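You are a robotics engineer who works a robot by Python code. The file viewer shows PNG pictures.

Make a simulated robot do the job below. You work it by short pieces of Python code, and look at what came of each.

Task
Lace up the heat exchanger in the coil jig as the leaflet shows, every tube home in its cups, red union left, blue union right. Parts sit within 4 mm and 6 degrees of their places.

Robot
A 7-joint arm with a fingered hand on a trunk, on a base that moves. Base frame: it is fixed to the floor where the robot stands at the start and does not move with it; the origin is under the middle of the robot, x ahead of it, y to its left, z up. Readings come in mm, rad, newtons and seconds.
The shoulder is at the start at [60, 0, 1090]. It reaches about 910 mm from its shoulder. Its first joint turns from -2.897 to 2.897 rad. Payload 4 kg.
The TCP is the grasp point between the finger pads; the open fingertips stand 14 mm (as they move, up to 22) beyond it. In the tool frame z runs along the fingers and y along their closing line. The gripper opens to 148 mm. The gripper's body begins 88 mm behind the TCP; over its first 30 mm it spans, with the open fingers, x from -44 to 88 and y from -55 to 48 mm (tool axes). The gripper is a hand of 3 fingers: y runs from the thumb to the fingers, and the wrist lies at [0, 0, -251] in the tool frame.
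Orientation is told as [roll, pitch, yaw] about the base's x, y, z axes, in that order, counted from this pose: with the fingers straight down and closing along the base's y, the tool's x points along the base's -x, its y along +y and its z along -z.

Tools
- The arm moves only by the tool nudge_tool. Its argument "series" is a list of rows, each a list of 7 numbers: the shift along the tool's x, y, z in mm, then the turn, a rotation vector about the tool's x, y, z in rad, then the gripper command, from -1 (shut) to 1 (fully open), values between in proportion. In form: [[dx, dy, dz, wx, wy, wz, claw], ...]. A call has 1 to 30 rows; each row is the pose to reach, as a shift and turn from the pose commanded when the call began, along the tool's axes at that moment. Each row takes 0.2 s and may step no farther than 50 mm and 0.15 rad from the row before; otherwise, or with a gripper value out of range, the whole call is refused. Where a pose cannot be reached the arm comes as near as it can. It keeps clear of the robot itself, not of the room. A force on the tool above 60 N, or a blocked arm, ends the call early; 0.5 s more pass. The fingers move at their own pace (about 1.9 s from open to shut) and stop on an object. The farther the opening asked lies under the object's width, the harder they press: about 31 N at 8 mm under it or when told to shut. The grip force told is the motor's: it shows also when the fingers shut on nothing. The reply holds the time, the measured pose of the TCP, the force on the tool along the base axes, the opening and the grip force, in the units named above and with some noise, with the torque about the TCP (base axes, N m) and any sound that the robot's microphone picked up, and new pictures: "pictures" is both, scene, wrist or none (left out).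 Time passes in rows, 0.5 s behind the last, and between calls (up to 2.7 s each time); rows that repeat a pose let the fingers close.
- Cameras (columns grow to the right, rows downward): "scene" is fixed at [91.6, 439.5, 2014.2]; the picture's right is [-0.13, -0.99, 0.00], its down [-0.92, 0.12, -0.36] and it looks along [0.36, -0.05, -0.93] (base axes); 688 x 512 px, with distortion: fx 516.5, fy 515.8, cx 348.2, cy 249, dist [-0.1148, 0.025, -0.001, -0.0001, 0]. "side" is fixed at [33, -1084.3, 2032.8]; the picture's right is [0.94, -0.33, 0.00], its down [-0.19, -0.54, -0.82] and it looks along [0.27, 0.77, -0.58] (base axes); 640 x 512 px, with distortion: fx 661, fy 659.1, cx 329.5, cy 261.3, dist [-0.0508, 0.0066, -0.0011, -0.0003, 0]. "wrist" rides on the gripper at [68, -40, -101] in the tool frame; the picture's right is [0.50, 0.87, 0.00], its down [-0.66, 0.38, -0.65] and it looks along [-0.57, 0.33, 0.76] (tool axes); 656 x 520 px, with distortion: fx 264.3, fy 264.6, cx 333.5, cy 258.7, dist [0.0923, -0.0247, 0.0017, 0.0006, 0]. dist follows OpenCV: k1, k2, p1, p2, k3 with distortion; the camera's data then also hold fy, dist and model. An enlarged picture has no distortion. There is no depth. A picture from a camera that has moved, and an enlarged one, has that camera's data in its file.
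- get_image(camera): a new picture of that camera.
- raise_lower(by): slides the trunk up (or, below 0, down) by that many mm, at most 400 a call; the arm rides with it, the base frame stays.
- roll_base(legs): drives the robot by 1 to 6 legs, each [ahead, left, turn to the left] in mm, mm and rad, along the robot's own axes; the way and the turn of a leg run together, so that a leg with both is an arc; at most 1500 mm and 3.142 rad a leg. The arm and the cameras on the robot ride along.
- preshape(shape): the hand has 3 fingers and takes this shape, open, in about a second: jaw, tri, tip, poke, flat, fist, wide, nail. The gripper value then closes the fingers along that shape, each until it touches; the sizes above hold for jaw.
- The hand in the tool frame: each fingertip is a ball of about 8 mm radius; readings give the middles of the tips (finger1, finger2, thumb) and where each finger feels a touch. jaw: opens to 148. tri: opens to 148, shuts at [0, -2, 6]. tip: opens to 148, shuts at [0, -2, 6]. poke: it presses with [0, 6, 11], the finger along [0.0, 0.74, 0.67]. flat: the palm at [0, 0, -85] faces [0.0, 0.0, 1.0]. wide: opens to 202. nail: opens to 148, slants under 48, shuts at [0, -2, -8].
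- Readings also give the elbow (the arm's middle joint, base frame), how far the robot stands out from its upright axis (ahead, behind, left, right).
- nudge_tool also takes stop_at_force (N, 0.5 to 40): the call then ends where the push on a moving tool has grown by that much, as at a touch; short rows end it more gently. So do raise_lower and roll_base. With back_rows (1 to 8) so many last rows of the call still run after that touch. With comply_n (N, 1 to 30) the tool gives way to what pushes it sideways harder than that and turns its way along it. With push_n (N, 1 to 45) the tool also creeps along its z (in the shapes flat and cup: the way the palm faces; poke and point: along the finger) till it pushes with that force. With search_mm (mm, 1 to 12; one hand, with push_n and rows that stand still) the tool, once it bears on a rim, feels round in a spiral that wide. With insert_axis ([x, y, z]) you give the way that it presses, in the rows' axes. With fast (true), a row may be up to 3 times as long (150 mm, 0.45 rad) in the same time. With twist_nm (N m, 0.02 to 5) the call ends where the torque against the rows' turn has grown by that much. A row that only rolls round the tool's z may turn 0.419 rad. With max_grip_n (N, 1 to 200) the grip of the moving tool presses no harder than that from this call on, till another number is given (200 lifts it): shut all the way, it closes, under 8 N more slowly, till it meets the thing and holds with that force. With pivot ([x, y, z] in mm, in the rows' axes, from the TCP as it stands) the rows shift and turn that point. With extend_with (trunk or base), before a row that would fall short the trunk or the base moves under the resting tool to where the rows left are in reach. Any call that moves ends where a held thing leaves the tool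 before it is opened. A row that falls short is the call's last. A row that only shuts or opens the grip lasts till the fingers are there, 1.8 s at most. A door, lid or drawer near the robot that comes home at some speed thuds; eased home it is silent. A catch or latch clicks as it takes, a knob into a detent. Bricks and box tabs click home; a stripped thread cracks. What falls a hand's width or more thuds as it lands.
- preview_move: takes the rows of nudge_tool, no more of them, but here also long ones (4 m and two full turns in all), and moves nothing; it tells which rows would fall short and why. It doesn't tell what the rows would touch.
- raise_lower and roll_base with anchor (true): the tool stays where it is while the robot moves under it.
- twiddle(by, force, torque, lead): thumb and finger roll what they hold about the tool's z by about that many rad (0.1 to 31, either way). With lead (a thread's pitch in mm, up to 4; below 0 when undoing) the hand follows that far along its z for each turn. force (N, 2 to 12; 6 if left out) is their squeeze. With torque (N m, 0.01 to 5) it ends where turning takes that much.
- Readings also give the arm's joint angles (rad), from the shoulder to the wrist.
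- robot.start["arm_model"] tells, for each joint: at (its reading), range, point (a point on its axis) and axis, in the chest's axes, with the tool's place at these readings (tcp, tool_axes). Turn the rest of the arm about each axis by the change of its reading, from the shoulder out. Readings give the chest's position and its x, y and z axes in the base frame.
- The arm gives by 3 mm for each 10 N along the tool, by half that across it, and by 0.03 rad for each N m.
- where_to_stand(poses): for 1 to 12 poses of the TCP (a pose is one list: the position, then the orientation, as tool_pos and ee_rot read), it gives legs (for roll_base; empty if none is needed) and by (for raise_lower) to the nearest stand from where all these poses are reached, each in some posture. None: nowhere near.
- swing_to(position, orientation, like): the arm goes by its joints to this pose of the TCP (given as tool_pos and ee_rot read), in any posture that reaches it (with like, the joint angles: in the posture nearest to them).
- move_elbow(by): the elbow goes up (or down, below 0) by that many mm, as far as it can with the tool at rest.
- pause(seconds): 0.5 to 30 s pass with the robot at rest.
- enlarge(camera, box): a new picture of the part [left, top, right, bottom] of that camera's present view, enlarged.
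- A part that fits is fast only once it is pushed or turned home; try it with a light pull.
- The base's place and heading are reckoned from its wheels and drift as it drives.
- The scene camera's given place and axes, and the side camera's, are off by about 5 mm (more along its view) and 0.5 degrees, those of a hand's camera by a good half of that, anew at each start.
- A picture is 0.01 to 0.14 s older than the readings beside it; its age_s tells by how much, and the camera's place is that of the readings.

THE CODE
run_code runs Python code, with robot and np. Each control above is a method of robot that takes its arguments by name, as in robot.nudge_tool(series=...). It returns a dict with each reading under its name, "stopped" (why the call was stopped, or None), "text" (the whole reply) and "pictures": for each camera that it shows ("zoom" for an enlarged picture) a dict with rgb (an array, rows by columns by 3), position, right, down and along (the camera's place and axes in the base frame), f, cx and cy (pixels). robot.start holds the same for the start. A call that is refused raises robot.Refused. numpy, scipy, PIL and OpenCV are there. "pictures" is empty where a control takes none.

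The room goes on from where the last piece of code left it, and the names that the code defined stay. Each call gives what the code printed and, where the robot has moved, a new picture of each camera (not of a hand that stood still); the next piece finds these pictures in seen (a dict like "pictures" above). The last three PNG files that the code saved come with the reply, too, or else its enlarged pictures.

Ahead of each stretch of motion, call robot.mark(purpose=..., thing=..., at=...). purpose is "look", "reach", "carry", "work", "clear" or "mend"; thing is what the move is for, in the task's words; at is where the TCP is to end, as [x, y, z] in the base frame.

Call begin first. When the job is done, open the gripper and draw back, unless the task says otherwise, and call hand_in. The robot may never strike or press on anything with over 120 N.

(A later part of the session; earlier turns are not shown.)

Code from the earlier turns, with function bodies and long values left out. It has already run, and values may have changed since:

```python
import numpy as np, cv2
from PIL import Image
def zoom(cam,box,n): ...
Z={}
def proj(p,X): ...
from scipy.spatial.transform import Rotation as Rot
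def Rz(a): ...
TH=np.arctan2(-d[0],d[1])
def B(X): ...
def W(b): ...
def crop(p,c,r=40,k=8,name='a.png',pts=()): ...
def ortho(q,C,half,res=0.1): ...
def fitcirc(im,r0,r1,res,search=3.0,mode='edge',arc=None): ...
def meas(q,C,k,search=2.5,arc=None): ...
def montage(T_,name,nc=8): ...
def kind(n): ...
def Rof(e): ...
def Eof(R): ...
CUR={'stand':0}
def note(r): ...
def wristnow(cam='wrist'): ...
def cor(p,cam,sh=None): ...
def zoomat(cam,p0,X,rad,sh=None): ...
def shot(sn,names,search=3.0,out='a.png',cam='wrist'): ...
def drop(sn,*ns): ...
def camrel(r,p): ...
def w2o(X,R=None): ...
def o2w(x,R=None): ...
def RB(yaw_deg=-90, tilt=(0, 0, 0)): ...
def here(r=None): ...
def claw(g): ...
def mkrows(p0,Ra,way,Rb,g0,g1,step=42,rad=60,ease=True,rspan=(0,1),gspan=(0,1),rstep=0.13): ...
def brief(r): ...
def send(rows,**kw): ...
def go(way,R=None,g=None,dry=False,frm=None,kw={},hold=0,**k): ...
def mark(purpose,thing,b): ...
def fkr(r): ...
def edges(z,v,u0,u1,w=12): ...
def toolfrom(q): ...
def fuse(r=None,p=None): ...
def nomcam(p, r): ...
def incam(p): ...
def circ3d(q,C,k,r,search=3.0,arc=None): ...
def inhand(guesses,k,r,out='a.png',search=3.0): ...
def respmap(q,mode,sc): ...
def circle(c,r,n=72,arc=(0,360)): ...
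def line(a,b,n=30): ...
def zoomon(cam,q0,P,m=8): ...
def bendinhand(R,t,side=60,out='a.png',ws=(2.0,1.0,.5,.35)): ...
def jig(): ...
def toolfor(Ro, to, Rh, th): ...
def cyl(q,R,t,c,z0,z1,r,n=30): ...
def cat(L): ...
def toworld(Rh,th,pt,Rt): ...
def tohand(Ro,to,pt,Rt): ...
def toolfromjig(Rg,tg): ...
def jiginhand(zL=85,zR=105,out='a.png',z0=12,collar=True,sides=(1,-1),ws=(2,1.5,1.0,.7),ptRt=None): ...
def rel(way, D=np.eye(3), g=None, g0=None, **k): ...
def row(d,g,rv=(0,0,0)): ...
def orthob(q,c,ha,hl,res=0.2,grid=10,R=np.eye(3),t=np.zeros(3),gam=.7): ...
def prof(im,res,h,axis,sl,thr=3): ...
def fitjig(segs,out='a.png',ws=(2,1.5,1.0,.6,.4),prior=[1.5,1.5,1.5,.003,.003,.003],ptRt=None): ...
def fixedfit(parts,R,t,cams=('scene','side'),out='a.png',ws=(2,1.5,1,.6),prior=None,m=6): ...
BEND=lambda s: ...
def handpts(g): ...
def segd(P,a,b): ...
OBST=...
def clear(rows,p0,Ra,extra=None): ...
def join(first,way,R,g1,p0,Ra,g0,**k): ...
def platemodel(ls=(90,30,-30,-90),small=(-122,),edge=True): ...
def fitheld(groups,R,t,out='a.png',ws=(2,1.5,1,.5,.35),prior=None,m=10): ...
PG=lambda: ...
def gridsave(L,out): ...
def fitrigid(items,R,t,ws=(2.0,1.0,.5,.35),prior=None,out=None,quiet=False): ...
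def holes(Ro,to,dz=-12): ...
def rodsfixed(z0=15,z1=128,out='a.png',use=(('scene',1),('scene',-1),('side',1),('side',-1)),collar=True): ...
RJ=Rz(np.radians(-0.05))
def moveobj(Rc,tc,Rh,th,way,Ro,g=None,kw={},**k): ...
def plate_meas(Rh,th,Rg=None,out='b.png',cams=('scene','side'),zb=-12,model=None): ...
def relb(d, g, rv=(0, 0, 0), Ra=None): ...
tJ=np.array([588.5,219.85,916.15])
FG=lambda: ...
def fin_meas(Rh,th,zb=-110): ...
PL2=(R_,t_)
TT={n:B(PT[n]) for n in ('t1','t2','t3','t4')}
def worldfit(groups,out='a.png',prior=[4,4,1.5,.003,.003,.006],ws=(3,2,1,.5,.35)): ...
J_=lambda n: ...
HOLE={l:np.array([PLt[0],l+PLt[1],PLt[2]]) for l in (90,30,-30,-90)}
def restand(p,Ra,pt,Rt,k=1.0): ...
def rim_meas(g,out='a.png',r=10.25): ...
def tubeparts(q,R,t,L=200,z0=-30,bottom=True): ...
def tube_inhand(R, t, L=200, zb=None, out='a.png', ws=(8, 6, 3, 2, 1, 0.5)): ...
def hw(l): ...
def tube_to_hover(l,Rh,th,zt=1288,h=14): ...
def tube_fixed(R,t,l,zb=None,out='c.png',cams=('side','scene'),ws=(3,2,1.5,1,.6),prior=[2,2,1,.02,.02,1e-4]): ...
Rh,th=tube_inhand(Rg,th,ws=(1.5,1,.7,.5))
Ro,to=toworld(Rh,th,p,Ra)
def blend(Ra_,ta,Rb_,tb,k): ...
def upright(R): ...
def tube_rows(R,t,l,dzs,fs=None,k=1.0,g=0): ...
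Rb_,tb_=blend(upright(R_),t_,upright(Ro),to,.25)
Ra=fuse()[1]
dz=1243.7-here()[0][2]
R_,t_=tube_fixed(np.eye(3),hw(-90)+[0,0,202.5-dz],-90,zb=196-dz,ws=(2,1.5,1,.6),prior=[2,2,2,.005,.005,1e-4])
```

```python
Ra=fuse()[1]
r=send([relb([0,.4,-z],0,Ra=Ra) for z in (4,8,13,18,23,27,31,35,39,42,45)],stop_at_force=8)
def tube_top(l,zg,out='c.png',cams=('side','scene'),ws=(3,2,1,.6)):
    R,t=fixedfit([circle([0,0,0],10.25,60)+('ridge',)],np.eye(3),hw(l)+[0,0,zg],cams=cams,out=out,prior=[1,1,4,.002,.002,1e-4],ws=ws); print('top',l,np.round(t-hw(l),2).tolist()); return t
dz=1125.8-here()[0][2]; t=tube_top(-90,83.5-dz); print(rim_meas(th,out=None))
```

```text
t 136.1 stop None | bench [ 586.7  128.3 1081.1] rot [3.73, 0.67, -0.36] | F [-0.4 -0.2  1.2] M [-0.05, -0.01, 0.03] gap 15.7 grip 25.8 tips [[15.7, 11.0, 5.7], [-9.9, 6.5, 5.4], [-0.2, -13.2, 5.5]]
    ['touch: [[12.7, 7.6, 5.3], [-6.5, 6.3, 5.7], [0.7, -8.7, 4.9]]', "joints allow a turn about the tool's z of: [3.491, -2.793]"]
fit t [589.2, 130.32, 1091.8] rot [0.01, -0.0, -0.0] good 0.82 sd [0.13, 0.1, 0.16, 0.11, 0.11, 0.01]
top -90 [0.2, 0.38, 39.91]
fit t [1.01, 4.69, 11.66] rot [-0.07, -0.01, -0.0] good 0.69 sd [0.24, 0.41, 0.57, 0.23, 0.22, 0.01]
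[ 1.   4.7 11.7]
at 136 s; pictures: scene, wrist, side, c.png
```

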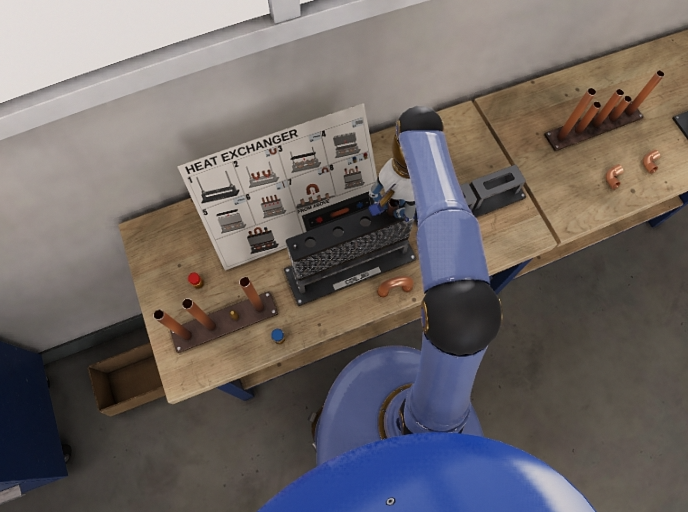

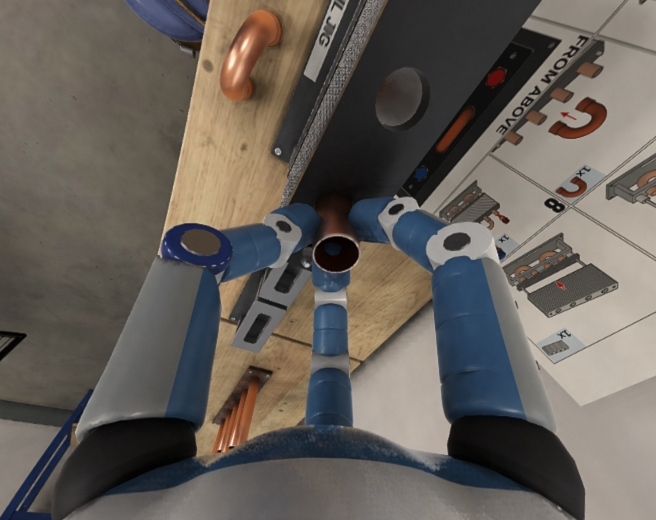

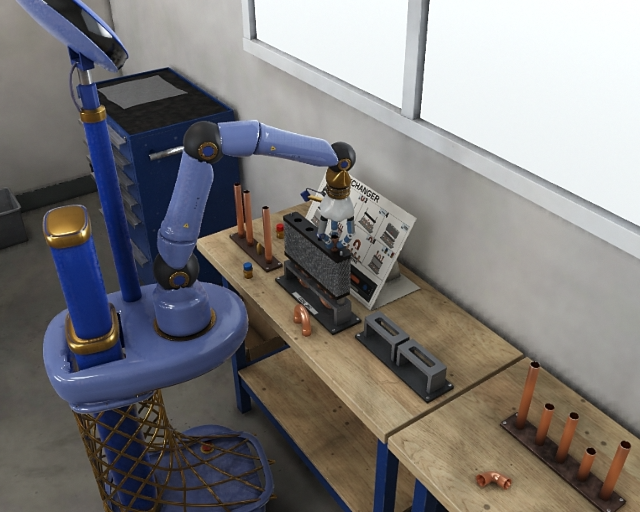

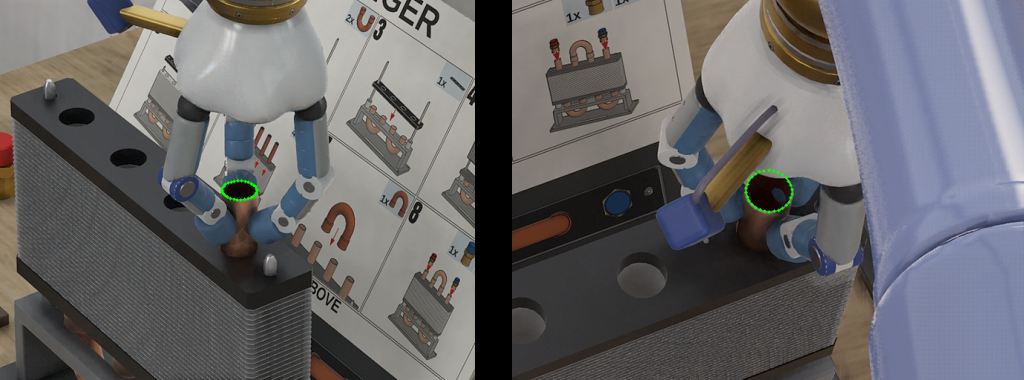

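```python
mark('work','tube',hw(-90)+[0,0,29])
Ra=fuse()[1]
r=send([relb([0,0,-z],0,Ra=Ra) for z in (1.5,3,4.5,4.5)],stop_at_force=12)
t=tube_top(-90,39.9)
```

```text
t 137.4 stop None | bench [ 587.3  128.3 1080.9] rot [3.73, 0.56, -0.37] | F [-0.   0.3  9.6] M [-0.06, 0.02, 0.01] gap 15.8 grip 26.0 tips [[15.1, 11.1, 4.8], [-10.8, 8.4, 4.7], [-0.2, -13.2, 5.5]]
    ['touch: [[12.1, 7.7, 4.5], [-6.2, 6.8, 4.7], [1.5, -9.0, 5.6]]', "joints allow a turn about the tool's z of: [3.491, -2.793]"]
fit t [588.6, 130.47, 1091.68] rot [0.0, -0.0, -0.0] good 0.83 sd [0.12, 0.1, 0.15, 0.11, 0.11, 0.01]
top -90 [-0.4, 0.53, 39.79]
at 137 s; pictures: scene, wrist, side, c.png
```

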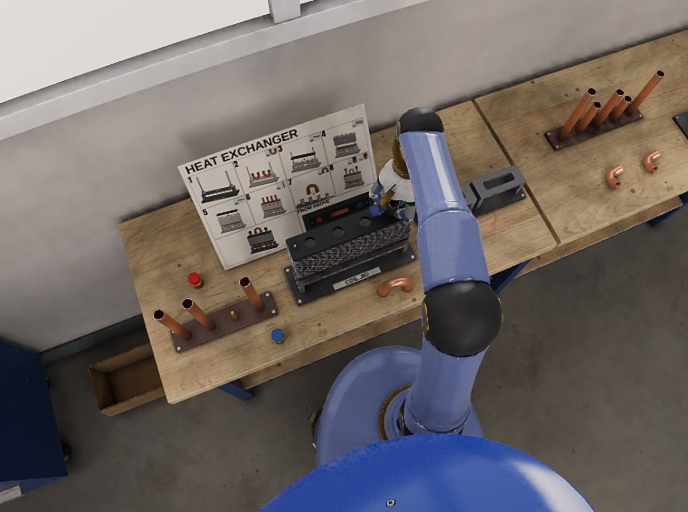

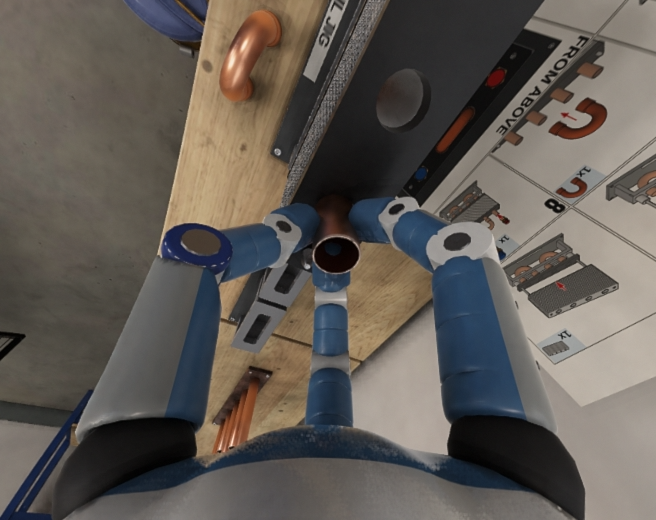

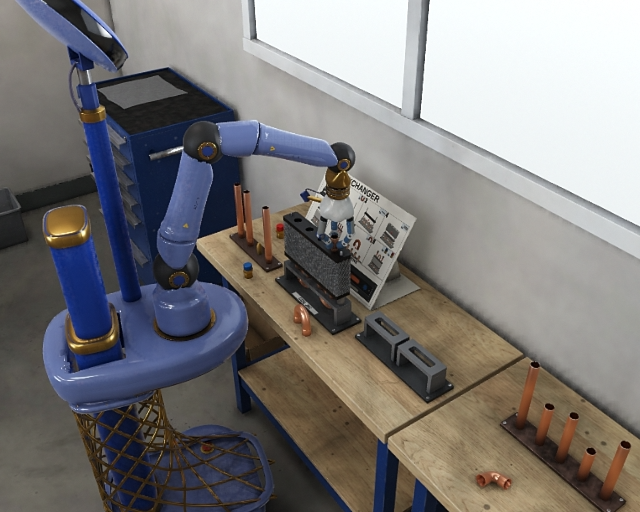

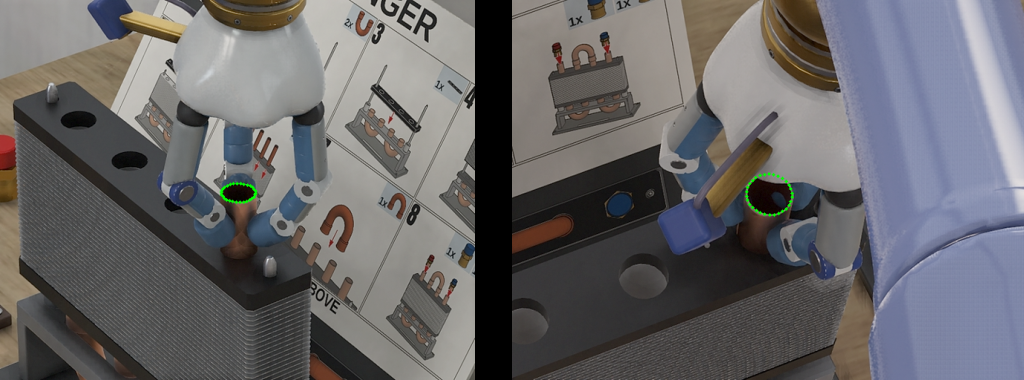

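```python
GC=np.array([0.3,1.8,10.])
def release_and_reach(target,thing,nxt,g=44,zt=1122,unload=3.5,R=None,rad=[22,45],gend=None):
    p0,Ra=fuse(); mark('clear',thing,p0+[0,0,40])
    send([relb([0,0,unload*.6],g,Ra=Ra),relb([0,0,unload],g,Ra=Ra),relb([0,0,unload+1],g,Ra=Ra)]); CUR['g']=g
    p0,Ra=fuse(); mark('reach',nxt,target[-1])
    way=[[p0[0],p0[1],zt],[target[0][0],target[0][1],zt]]+list(target)
    rows=mkrows(p0,Ra,way,RB() if R is None else R,g,gend or g,rad=rad+[15]*(len(target)-1),rspan=(.1,.7),gspan=(.2,.7)); print(len(rows),clear(rows,p0,Ra)); r=send(rows); CUR['g']=gend or g; return r
def pick_tube(n):
    t=rim_meas(TT[n]-fuse()[0],out=None); d=t-GC; print('to grip',d)
    dz=d[2]; dd=d*[1,1,0]
    send([row(dd*.7+[0,0,dz*.25],44),row(dd+[0,0,dz*.65],44),row(dd+[0,0,dz*.92],44),row(dd+[0,0,dz],44),row(dd+[0,0,dz],0),row(dd+[0,0,dz],0)],max_grip_n=26); CUR['g']=0
    return rim_meas(GC)
OBST.pop('t4_'); OBST['in-90']=(hw(-90),hw(-90)+[0,0,29],11)
release_and_reach([TT['t4']-GC+[0,0,36]],'tube','tube')
t=tube_top(-90,39.8)
th=pick_tube('t4')
```

```text
t 138.5 stop None | bench [ 587.5  127.4 1080.6] rot [3.73, 0.67, -0.36] | F [0.4 0.1 0.5] M [-0.04, -0.01, 0.02] gap 44.1 grip 0.1 tips [[27.0, 16.7, 6.0], [-23.6, 13.6, 4.6], [0.3, -29.4, 6.4]]
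    ["joints allow a turn about the tool's z of: [3.491, -2.793]"]
13 {'rodL': 38.4, 'rodR': 6.6, 'topbend': 196.0, 'leaf': 186.2, 'sill': 231.7, 't1_': 128.6, 't2_': 75.4, 'in-90': 5.6}
t 141.6 stop None | bench [ 568.   457.7 1053.1] rot [-0.11, -0.06, 0.24] | F [ 0.5  0.6 -0.6] M [0.01, 0.01, 0.03] gap 46.4 grip 0.1 tips [[26.0, 14.7, 5.5], [-26.7, 16.1, 4.6], [1.1, -29.2, 6.5]]
    ["joints allow a turn about the tool's z of: [2.618, -4.363]"]
fit t [588.34, 130.8, 1091.71] rot [0.0, -0.01, -0.0] good 0.92 sd [0.11, 0.09, 0.15, 0.11, 0.11, 0.01]
top -90 [-0.66, 0.86, 39.81]
fit t [2.13, 1.59, -25.14] rot [-0.0, 0.01, -0.0] good 1.0 sd [0.17, 0.28, 0.51, 0.22, 0.22, 0.01]
to grip [  1.8  -0.2 -35.1]
t 144.5 stop None | bench [ 568.5  457.6 1017.5] rot [-0.11, -0.17, 0.24] | F [ 0.2  0.5 -0.5] M [0.03, 0.01, 0.0] gap 19.9 grip 26.7 tips [[12.9, 6.4, 5.6], [-14.8, 9.0, 5.2], [0.7, -14.7, 4.5]]
    ['mean force: [-0.21, 0.08, 0.49]', 'touch: [[7.9, 4.7, 5.3], [-11.2, 8.5, 5.4], [-1.3, -9.2, 4.2]]', "joints allow a turn about the tool's z of: [2.618, -4.363]"]
fit t [-3.09, 7.65, 16.58] rot [-0.01, -0.01, -0.0] good 0.22 sd [0.36, 0.68, 1.02, 0.23, 0.23, 0.01]
at 144 s; pictures: scene, wrist, side, c.png, a.png
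```

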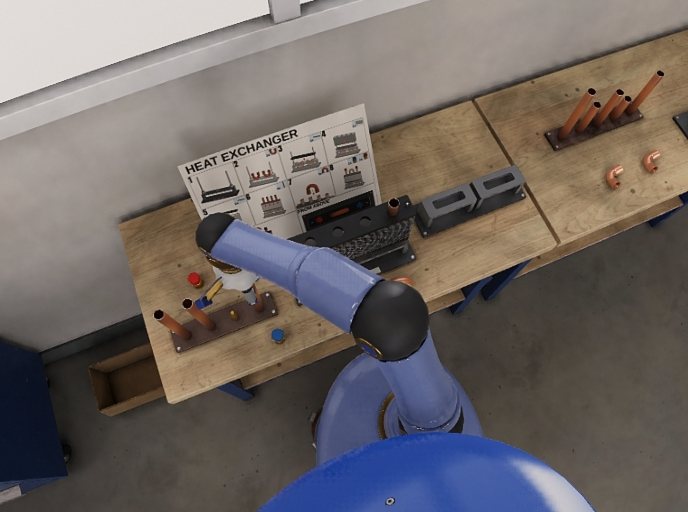

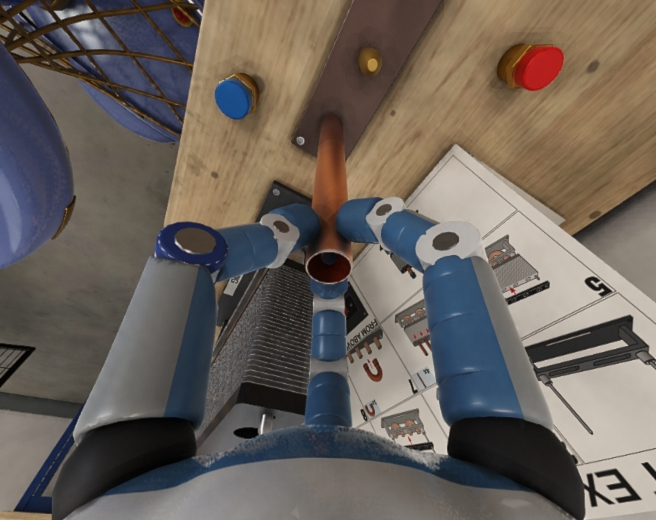

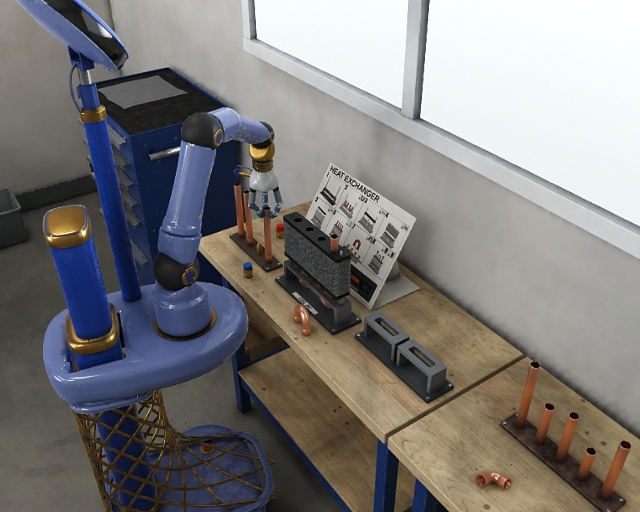

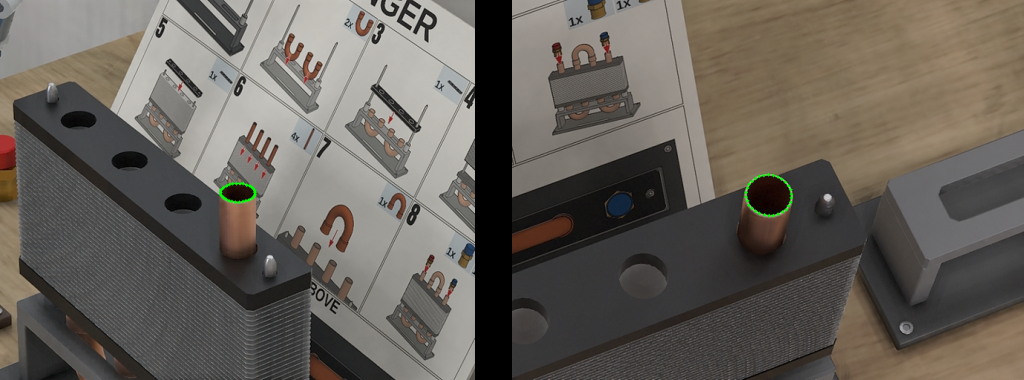

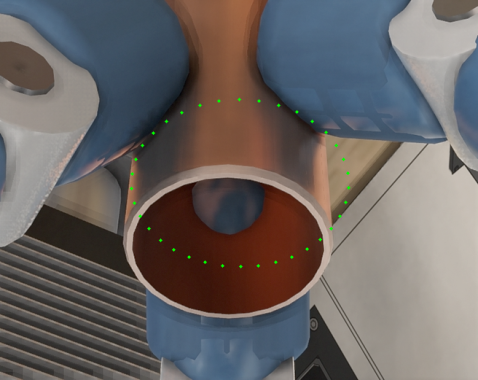

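```python
def rim_coarse(g,search=7):
    q0=incam(wristnow()); q=incam(zoomon('wrist',q0,circle(g,11+search+3)[0],4))
    X,rr,e,vis=meas(q,W(g),(9.8,10.8,'ridge',20),search); return B(X)
def tube_coarse(t,rng=22):
    """search the lower end's place that best matches the silhouette in the wrist view"""
    q0=incam(wristnow()); q=incam(zoomon('wrist',q0,np.vstack([circle(t+[0,0,-35],16)[0],circle(t+[0,0,-200],rng+14)[0]]),6))
    gy,gx=respmap(q,'edge',12); best=[]
    for a in np.arange(-rng,rng+.1,1.):
        for l in np.arange(-rng,rng+.1,1.):
            R=Rot.from_rotvec([l/200,-a/200,0]).as_matrix(); sc=0
            for (M,Tn),w in zip([p[:2] for p in tubeparts(q,R,t,z0=-45)[1:]],(1,1,.7)):
                X=(M@R.T+t)@Rz(TH).T; uv=proj(q,X); tn=proj(q,X+.1*Tn@R.T@Rz(TH).T)-uv; tn/=np.linalg.norm(tn,axis=1)[:,None]
                u=np.clip(uv[:,0].round().astype(int),0,gx.shape[1]-1); v=np.clip(uv[:,1].round().astype(int),0,gx.shape[0]-1)
                sc+=w*np.sqrt(np.linalg.norm(gx[v,u]*tn[:,1:]-gy[v,u]*tn[:,:1],axis=1)).mean()
            best.append((sc,a,l))
    sc,a,l=max(best); return Rot.from_rotvec([l/200,-a/200,0]).as_matrix()
def lift_tube(l):
    t=rim_meas(rim_coarse(GC),out=None); d=(GC-t)*[1,1,0]*0.6
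    mark('carry','tube',hw(l)+[0,0,29])
    send([row(d*min(1,z/15)+[0,0,z],0) for z in (3,9,19,33,52,75,95,110)])
    t=rim_meas(rim_coarse(t),out=None)
    return tube_inhand(tube_coarse(t),t,ws=(1.5,1,.7,.5))
Rh,th=lift_tube(-30)
Z['sd']=zoom('side',[215,140,315,280],'c.png')
```

```text
fit t [2.49, -4.75, 10.56] rot [0.06, 0.02, -0.0] good 1.0 sd [0.21, 0.41, 0.48, 0.22, 0.22, 0.01]
t 146.5 stop None | bench [ 566.4  462.3 1128. ] rot [-0.06, -0.17, 0.24] | F [-0.2 -0.1 -0.8] M [0.03, 0.0, 0.05] gap 19.9 grip 26.2 tips [[12.4, 6.7, 5.4], [-16.3, 7.9, 5.0], [-0.3, -13.4, 4.1]]
    ['touch: [[8.2, 5.4, 5.3], [-11.5, 6.8, 5.2], [-1.1, -8.7, 3.3]]', "joints allow a turn about the tool's z of: [2.443, -4.363]"]
fit t [3.5, -5.5, 10.15] rot [0.03, 0.08, 0.0] good 0.97 sd [0.25, 0.43, 0.53, 0.22, 0.22, 0.01]
fit t [2.77, -4.2, 11.79] rot [1.39, 2.34, -0.0] good 0.91 sd [0.15, 0.25, 0.3, 0.06, 0.04, 0.01]
at 147 s; pictures: scene, wrist, side, a.png, c.png
```

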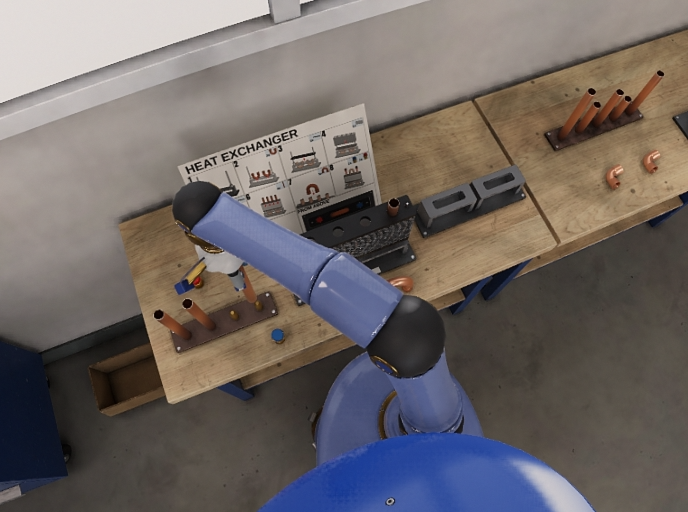

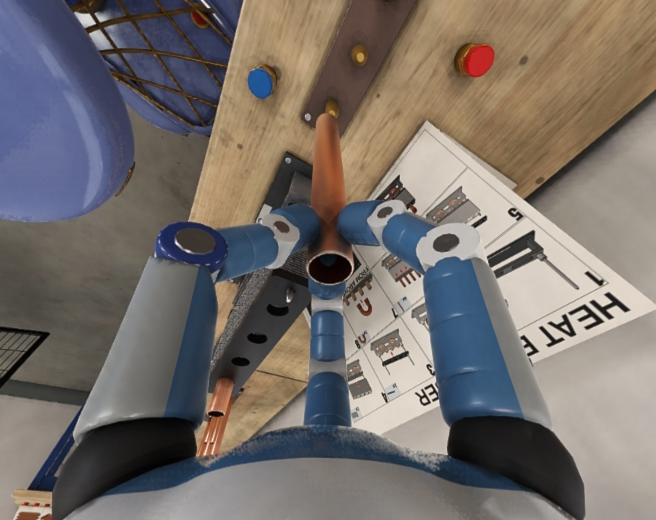

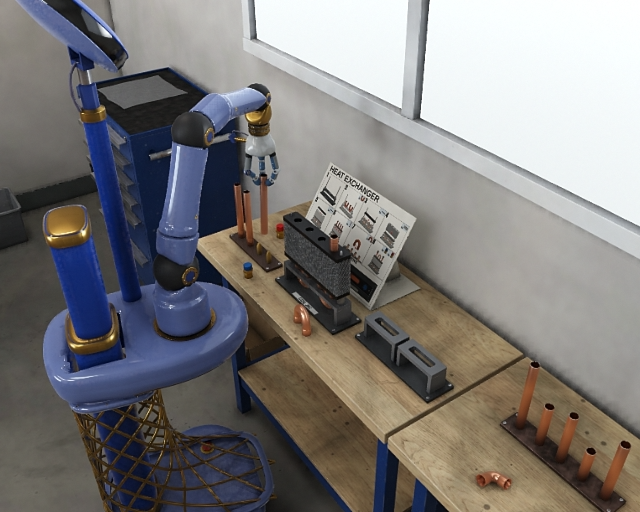

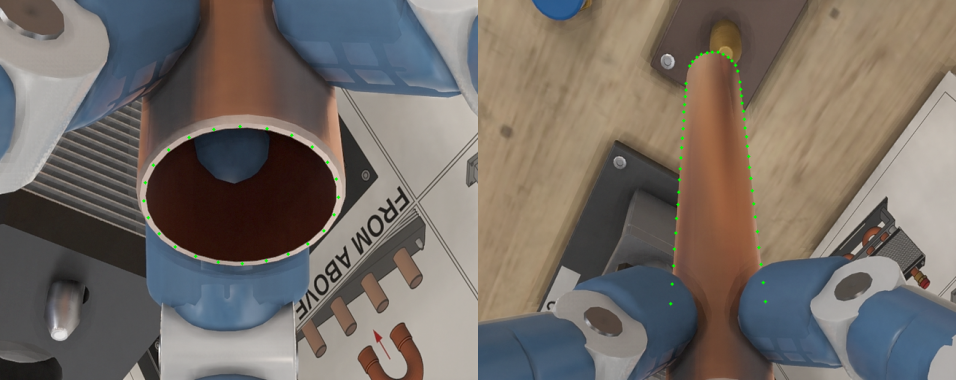

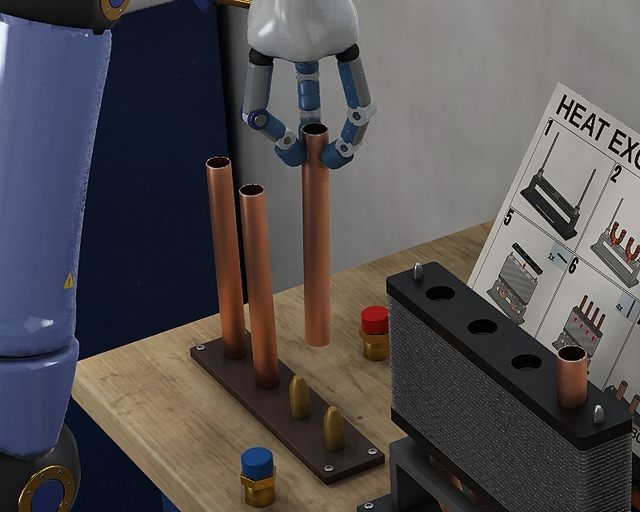

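```python
def hover_meas(Rh,th,l,cams=('side','scene')):
    th=rim_meas(rim_coarse(th,4),out=None)
    Rh,th=tube_inhand(Rh,th,ws=(2,1.5,1,.7,.5))
    pt,Rt=fuse(); Ro,to=toworld(Rh,th,pt,Rt); print('wrist top',to-hw(l),'bottom',to+Ro@[0,0,-200]-hw(l))
    R_,t_=tube_fixed(Ro,to,l,cams=cams,ws=(4,3,2,1.5,1,.6))
    return Rh,th,Ro,to,R_,t_
r=send(tube_to_hover(-30,Rh,th))
Rh,th,Ro,to,R_,t_=hover_meas(Rh,th,-30)
```

```text
13 {'rodL': 34.2, 'rodR': 78.1, 'topbend': 201.3, 'leaf': 162.1, 'sill': 244.9, 't1_': 155.4, 't2_': 95.4, 'in-90': 38.0}
t 149.5 stop None | bench [ 589.2  193.4 1253.7] rot [-1.5, -2.06, -0.3] | F [ 0.1 -0.2 -2. ] M [0.01, 0.02, 0.01] gap 19.7 grip 26.2 tips [[12.4, 6.7, 5.4], [-16.3, 7.9, 5.0], [-0.3, -13.4, 4.1]]
    ['touch: [[7.8, 6.1, 5.3], [-11.3, 6.7, 4.4], [-0.1, -7.9, 4.8]]', "joints allow a turn about the tool's z of: [3.142, -2.967]"]
fit t [3.94, -5.47, 10.12] rot [0.03, 0.08, 0.0] good 0.96 sd [0.26, 0.43, 0.52, 0.22, 0.22, 0.01]
fit t [3.21, -4.16, 11.76] rot [1.29, 2.51, -0.01] good 0.87 sd [0.15, 0.25, 0.3, 0.06, 0.05, 0.01]
wrist top [  2.3  -0.3 213.6] bottom [ 1.1 -0.9 13.6]
fit t [591.71, 189.2, 1265.74] rot [-0.16, 0.14, -0.28] good 0.6 sd [0.1, 0.09, 0.11, 0.04, 0.04, 0.01]
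fixed top [2.66, -0.74, 213.84] bottom [2.15, -1.29, 13.84]
at 150 s; pictures: scene, wrist, side, a.png, c.png
```

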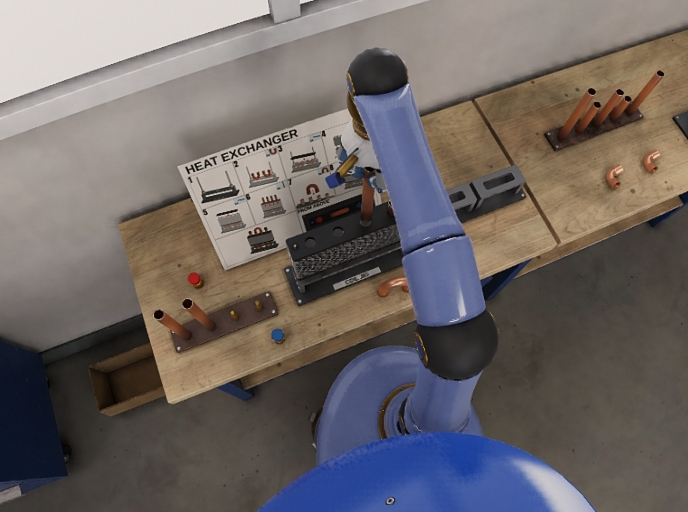

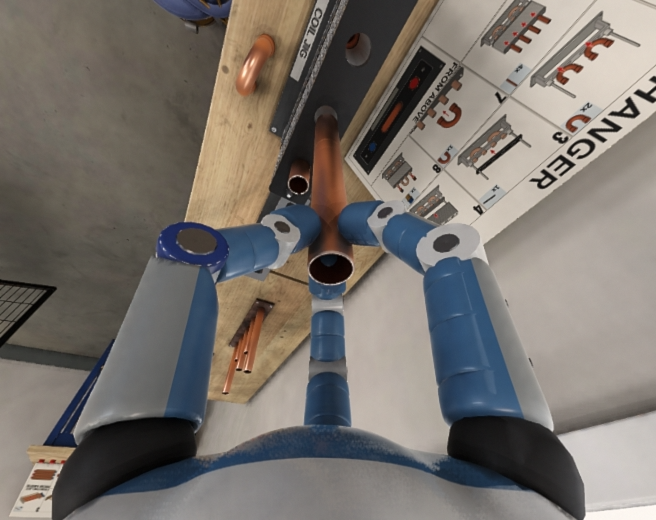

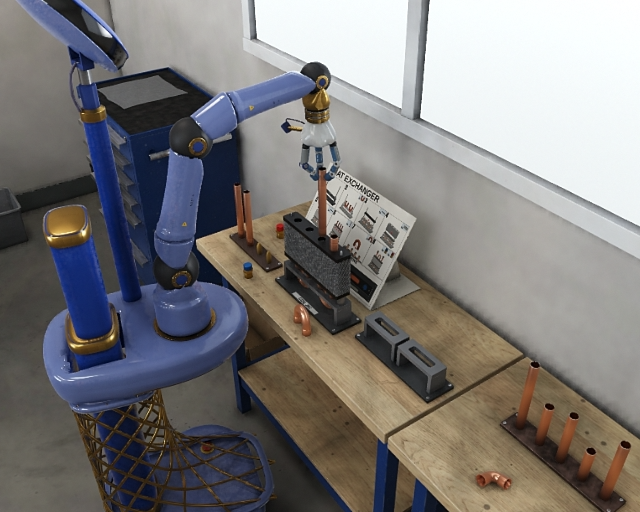

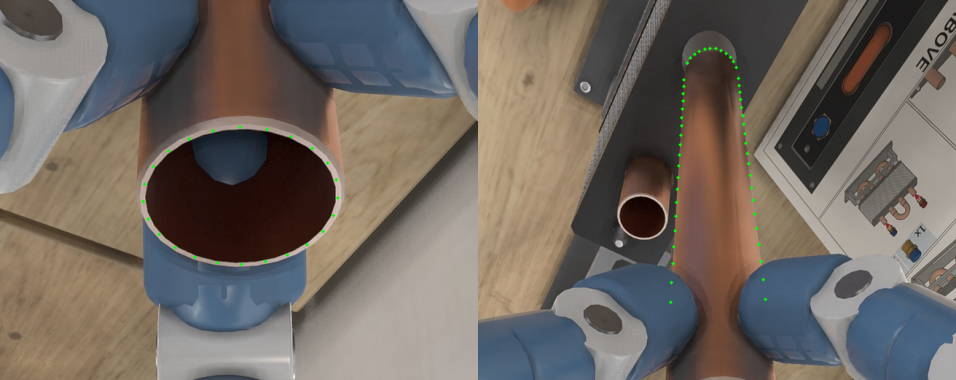

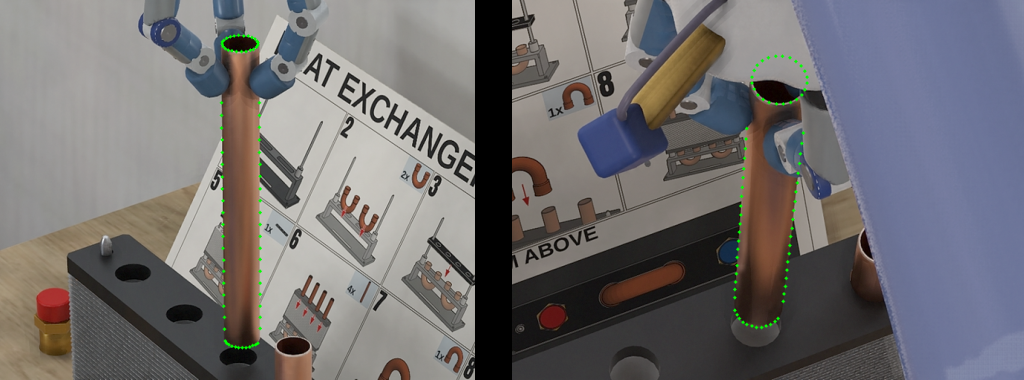

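```python
def replate(ls):
    L=[circle([0,l,0],11.5,48) for l in ls]+[line([-24,125,0],[-24,-60,0],40)]
    R,t=fixedfit(L,PL2[0],PL2[1],out='b.png',prior=[1,1,.1,.0005,.001,.003],ws=(1.5,1,.6))
    for l in HOLE: HOLE[l]=RJ.T@(t+R@[0,l,0]-tJ)
    print({l:np.round(HOLE[l],2).tolist() for l in HOLE})
replate((90,30))
Rb_,tb_=blend(upright(R_),t_,upright(Ro),to,.2)
r=send(tube_rows(Rb_,tb_,-30,(3.5,8,10.8),(.6,1,1),k=.5))
R_,t_=tube_fixed(np.eye(3),hw(-30)+[0,0,203],-30,ws=(2,1.5,1,.6))
```

```text
fit t [589.1, 220.24, 1051.89] rot [-0.03, -0.02, -0.12] good 0.85 sd [0.08, 0.09, 0.08, 0.03, 0.06, 0.06]
{90: [0.71, 90.39, 135.69], 30: [0.64, 30.39, 135.72], -30: [0.57, -29.61, 135.75], -90: [0.5, -89.61, 135.78]}
shift [-2.3  1.2 -0. ] turn [ 0.1 -0.1 -0. ]
t 150.4 stop None | bench [ 586.2  195.  1243. ] rot [-1.61, -2.0, -0.3] | F [-0.2  0.5 -1.3] M [-0.01, -0.01, 0.01] gap 19.6 grip 25.9 tips [[12.4, 6.7, 5.4], [-16.3, 8.8, 5.7], [-0.3, -13.4, 4.1]]
    ['touch: [[8.3, 6.2, 5.3], [-11.9, 7.9, 5.2], [-0.6, -7.9, 3.8]]', "joints allow a turn about the tool's z of: [3.142, -2.793]"]
fit t [589.46, 191.06, 1255.12] rot [-0.32, 0.14, 0.0] good 0.71 sd [0.1, 0.09, 0.1, 0.04, 0.04, 0.01]
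fixed top [0.42, 0.82, 203.22] bottom [-0.06, -0.3, 3.23]
at 150 s; pictures: scene, wrist, side, b.png, c.png
```

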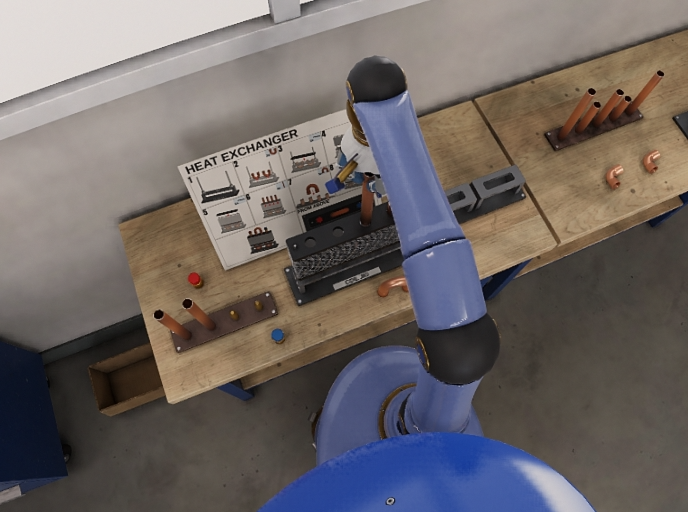

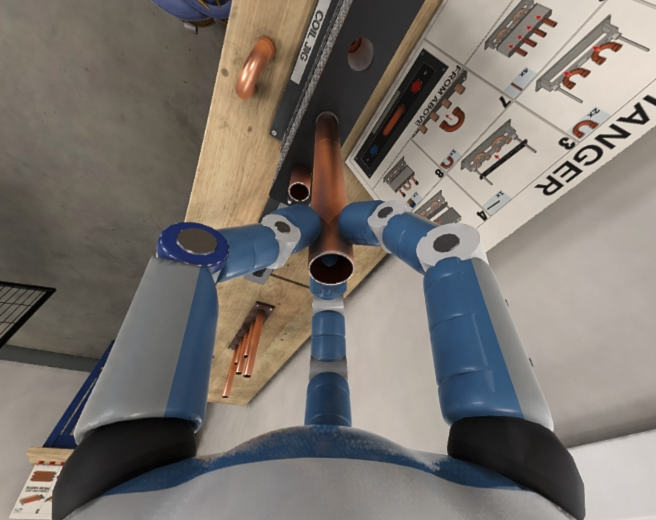

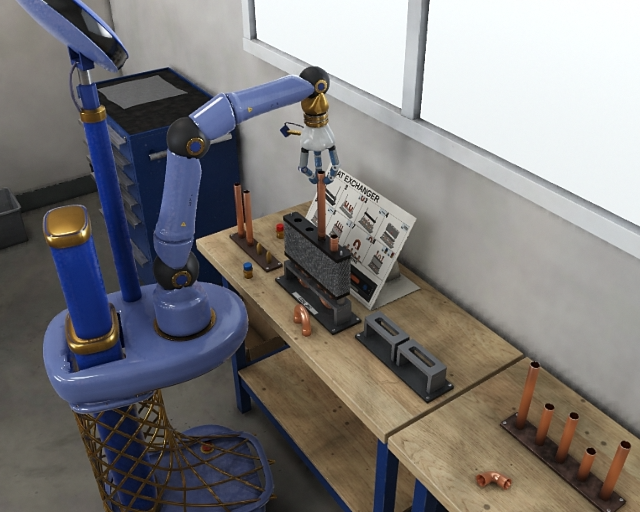

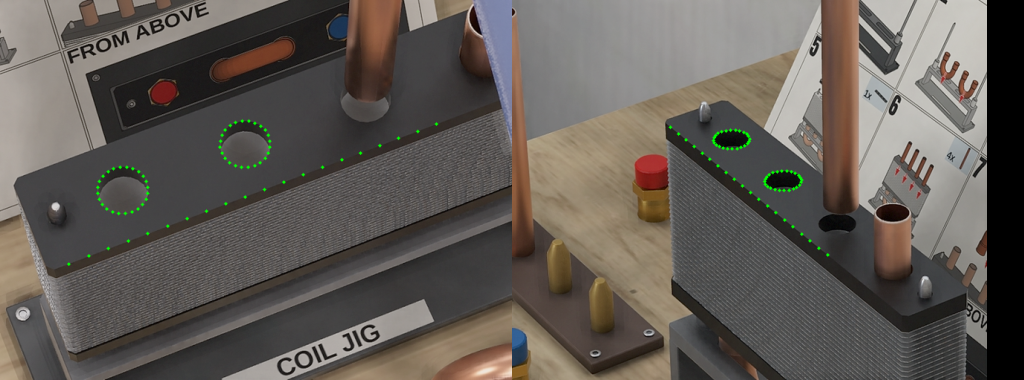

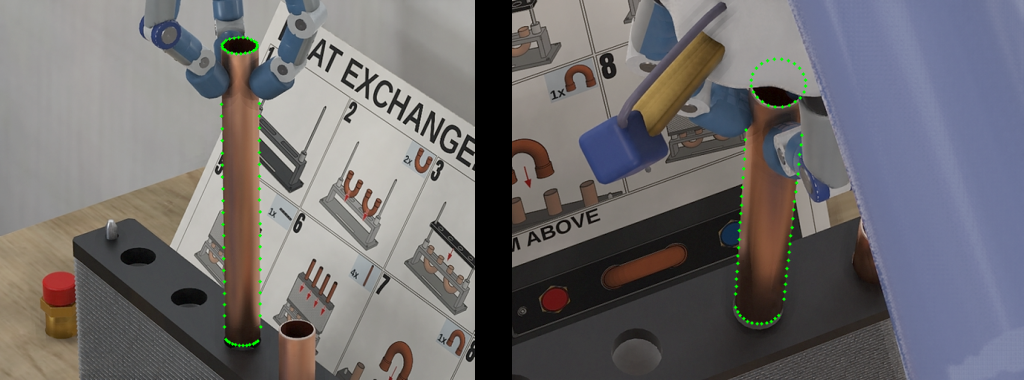

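```python
def insert_tube(l,R_,t_):
    p0,Ra=fuse(); ztop=(t_-hw(l))[2]; b=(t_+R_@[0,0,-200]-hw(l))*[1,1,0]; e=(t_-hw(l))*[1,1,0]
    zs=[2,5,9]+list(np.arange(14,70,5.))
    r=send([relb(-b*.6-(e-b)*.6*np.clip((z-10)/40,0,1)+[0,0,-z],0,Ra=Ra) for z in zs],stop_at_force=5)
    ztop-=p0[2]-fuse()[0][2]
    R_,t_=tube_fixed(np.eye(3),hw(l)+[0,0,ztop],l,zb=min(196,ztop-5),ws=(2,1.5,1,.6),prior=[1.5,1.5,1,.004,.004,1e-4])
    if r['stopped']: return False
    p0,Ra=fuse(); ztop=(t_-hw(l))[2]; e=(t_-hw(l))*[1,1,0]+[.4,0,0]; D=ztop-39.8
    zs=list(np.linspace(5,D-3,int(np.ceil((D-3)/5))))+[D,D+2,D+4]
    r=send([relb(-e*.8*min(1,z/15)+[0,0,-z],0,Ra=Ra) for z in zs],stop_at_force=11)
    t=tube_top(l,ztop-(p0[2]-fuse()[0][2]),out='b.png')
    return abs((t-hw(l))[2]-39.8)<0.8
print(insert_tube(-30,R_,t_))
```

```text
t 151.7 stop stopped in row 4: the force on the tool changed by as much as was asked; the commanded pose now lies on the row's line, as far along as the tool got | bench [ 585.4  195.2 1240.6] rot [-1.61, -2.23, -0.24] | F [ 0.5 -0.2  0.8] M [0.01, 0.04, 0.01] gap 19.6 grip 26.3 tips [[12.4, 6.7, 5.4], [-15.4, 8.9, 4.3], [-0.3, -13.4, 4.1]]
    ['touch: [[7.9, 6.0, 5.1], [-12.3, 7.5, 4.1], [-0.7, -8.2, 4.0]]', "joints allow a turn about the tool's z of: [3.142, -2.967]", "stopped in row 4: the force on the tool changed by as much as was asked; the commanded pose now lies on the row's line, as far along as the tool got"]
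fit t [588.45, 191.76, 1251.5] rot [-1.25, -0.66, 0.0] good 0.5 sd [0.13, 0.13, 0.16, 0.06, 0.07, 0.01]
fixed top [-0.59, 1.52, 199.59] bottom [1.7, -2.84, -0.35]
False
at 152 s; pictures: scene, wrist, side, c.png
```

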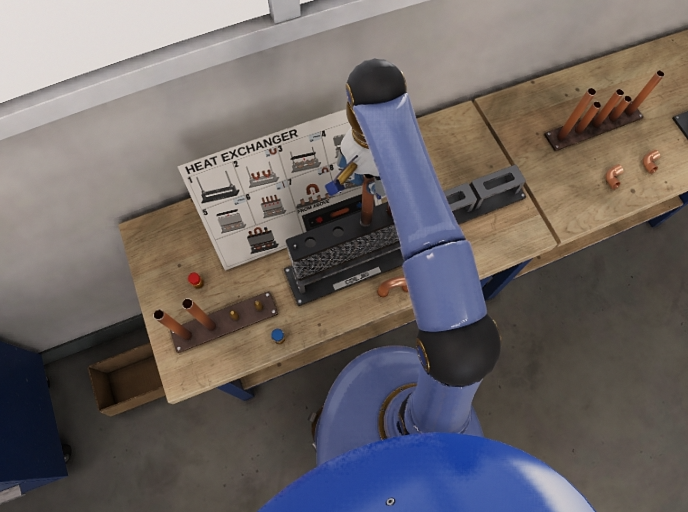

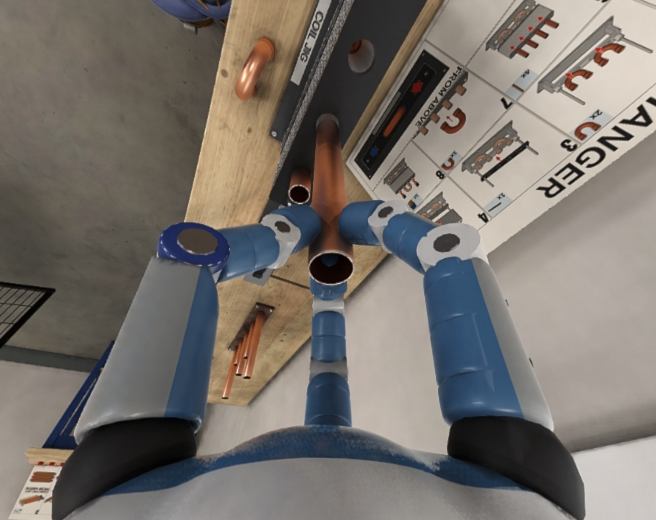

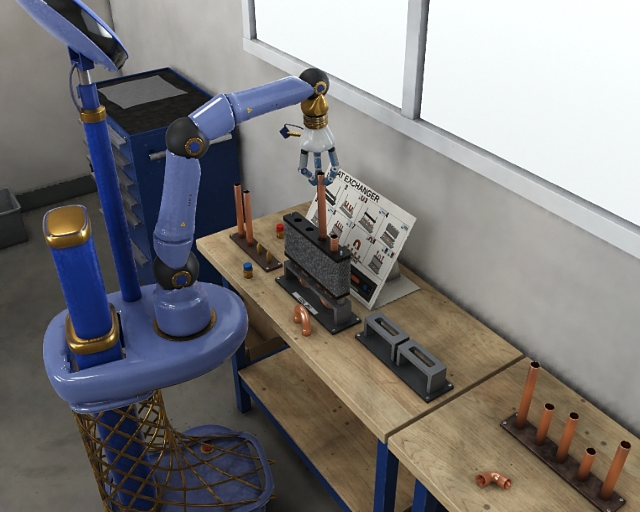

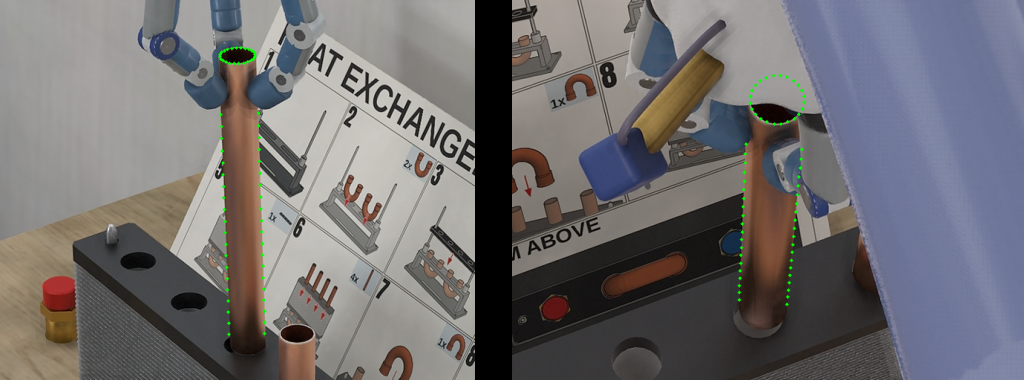

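```python
R_,t_=tube_fixed(Rot.from_rotvec(np.radians([-1.4,-.7,0])).as_matrix(),hw(-30)+[-.6,1.5,200],-30,ws=(2,1.5,1,.6))
pt,Rt=fuse(); Rg,tg=tohand(R_,t_,pt,Rt)
Rh,th=tube_inhand(Rg,rim_meas(rim_coarse(th,4),out=None),ws=(1.5,1,.7,.5))
Ro,to=toworld(Rh,th,pt,Rt); print('wrist top',to-hw(-30),'bottom',to+Ro@[0,0,-200]-hw(-30))
def endview(l,out='b.png'):
    ims=[]
    for cam in ('scene','side','wrist'):
        q0=cor(wristnow(cam),cam); z=zoomon(cam,q0,circle(hw(l),16)[0],2); q=cor(z,cam); c=proj(q,W(hw(l))); sc=q['f']/np.linalg.norm(W(hw(l))-q['position'])
        rr=int(22*sc); ims.append(cv2.resize((255*(crop(z,c,rr,3,None)/255.)**.6).astype(np.uint8),(440,440),interpolation=cv2.INTER_CUBIC))
    Image.fromarray(np.hstack(ims)).save(out)
endview(-30)
```

```text
fit t [588.52, 192.04, 1251.58] rot [-1.41, -0.79, -0.0] good 0.62 sd [0.11, 0.11, 0.12, 0.05, 0.05, 0.01]
fixed top [-0.52, 1.8, 199.68] bottom [2.22, -3.13, -0.24]
fit t [3.33, -4.15, 11.27] rot [-0.03, 0.07, 0.0] good 1.0 sd [0.21, 0.36, 0.44, 0.22, 0.22, 0.01]
fit t [3.0, -3.55, 12.02] rot [0.09, 1.48, 0.24] good 0.88 sd [0.14, 0.24, 0.3, 0.06, 0.04, 0.01]
wrist top [ -0.6   2.2 199.7] bottom [ 2.  -2.8 -0.2]
at 152 s; pictures: c.png, a.png, b.png
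```

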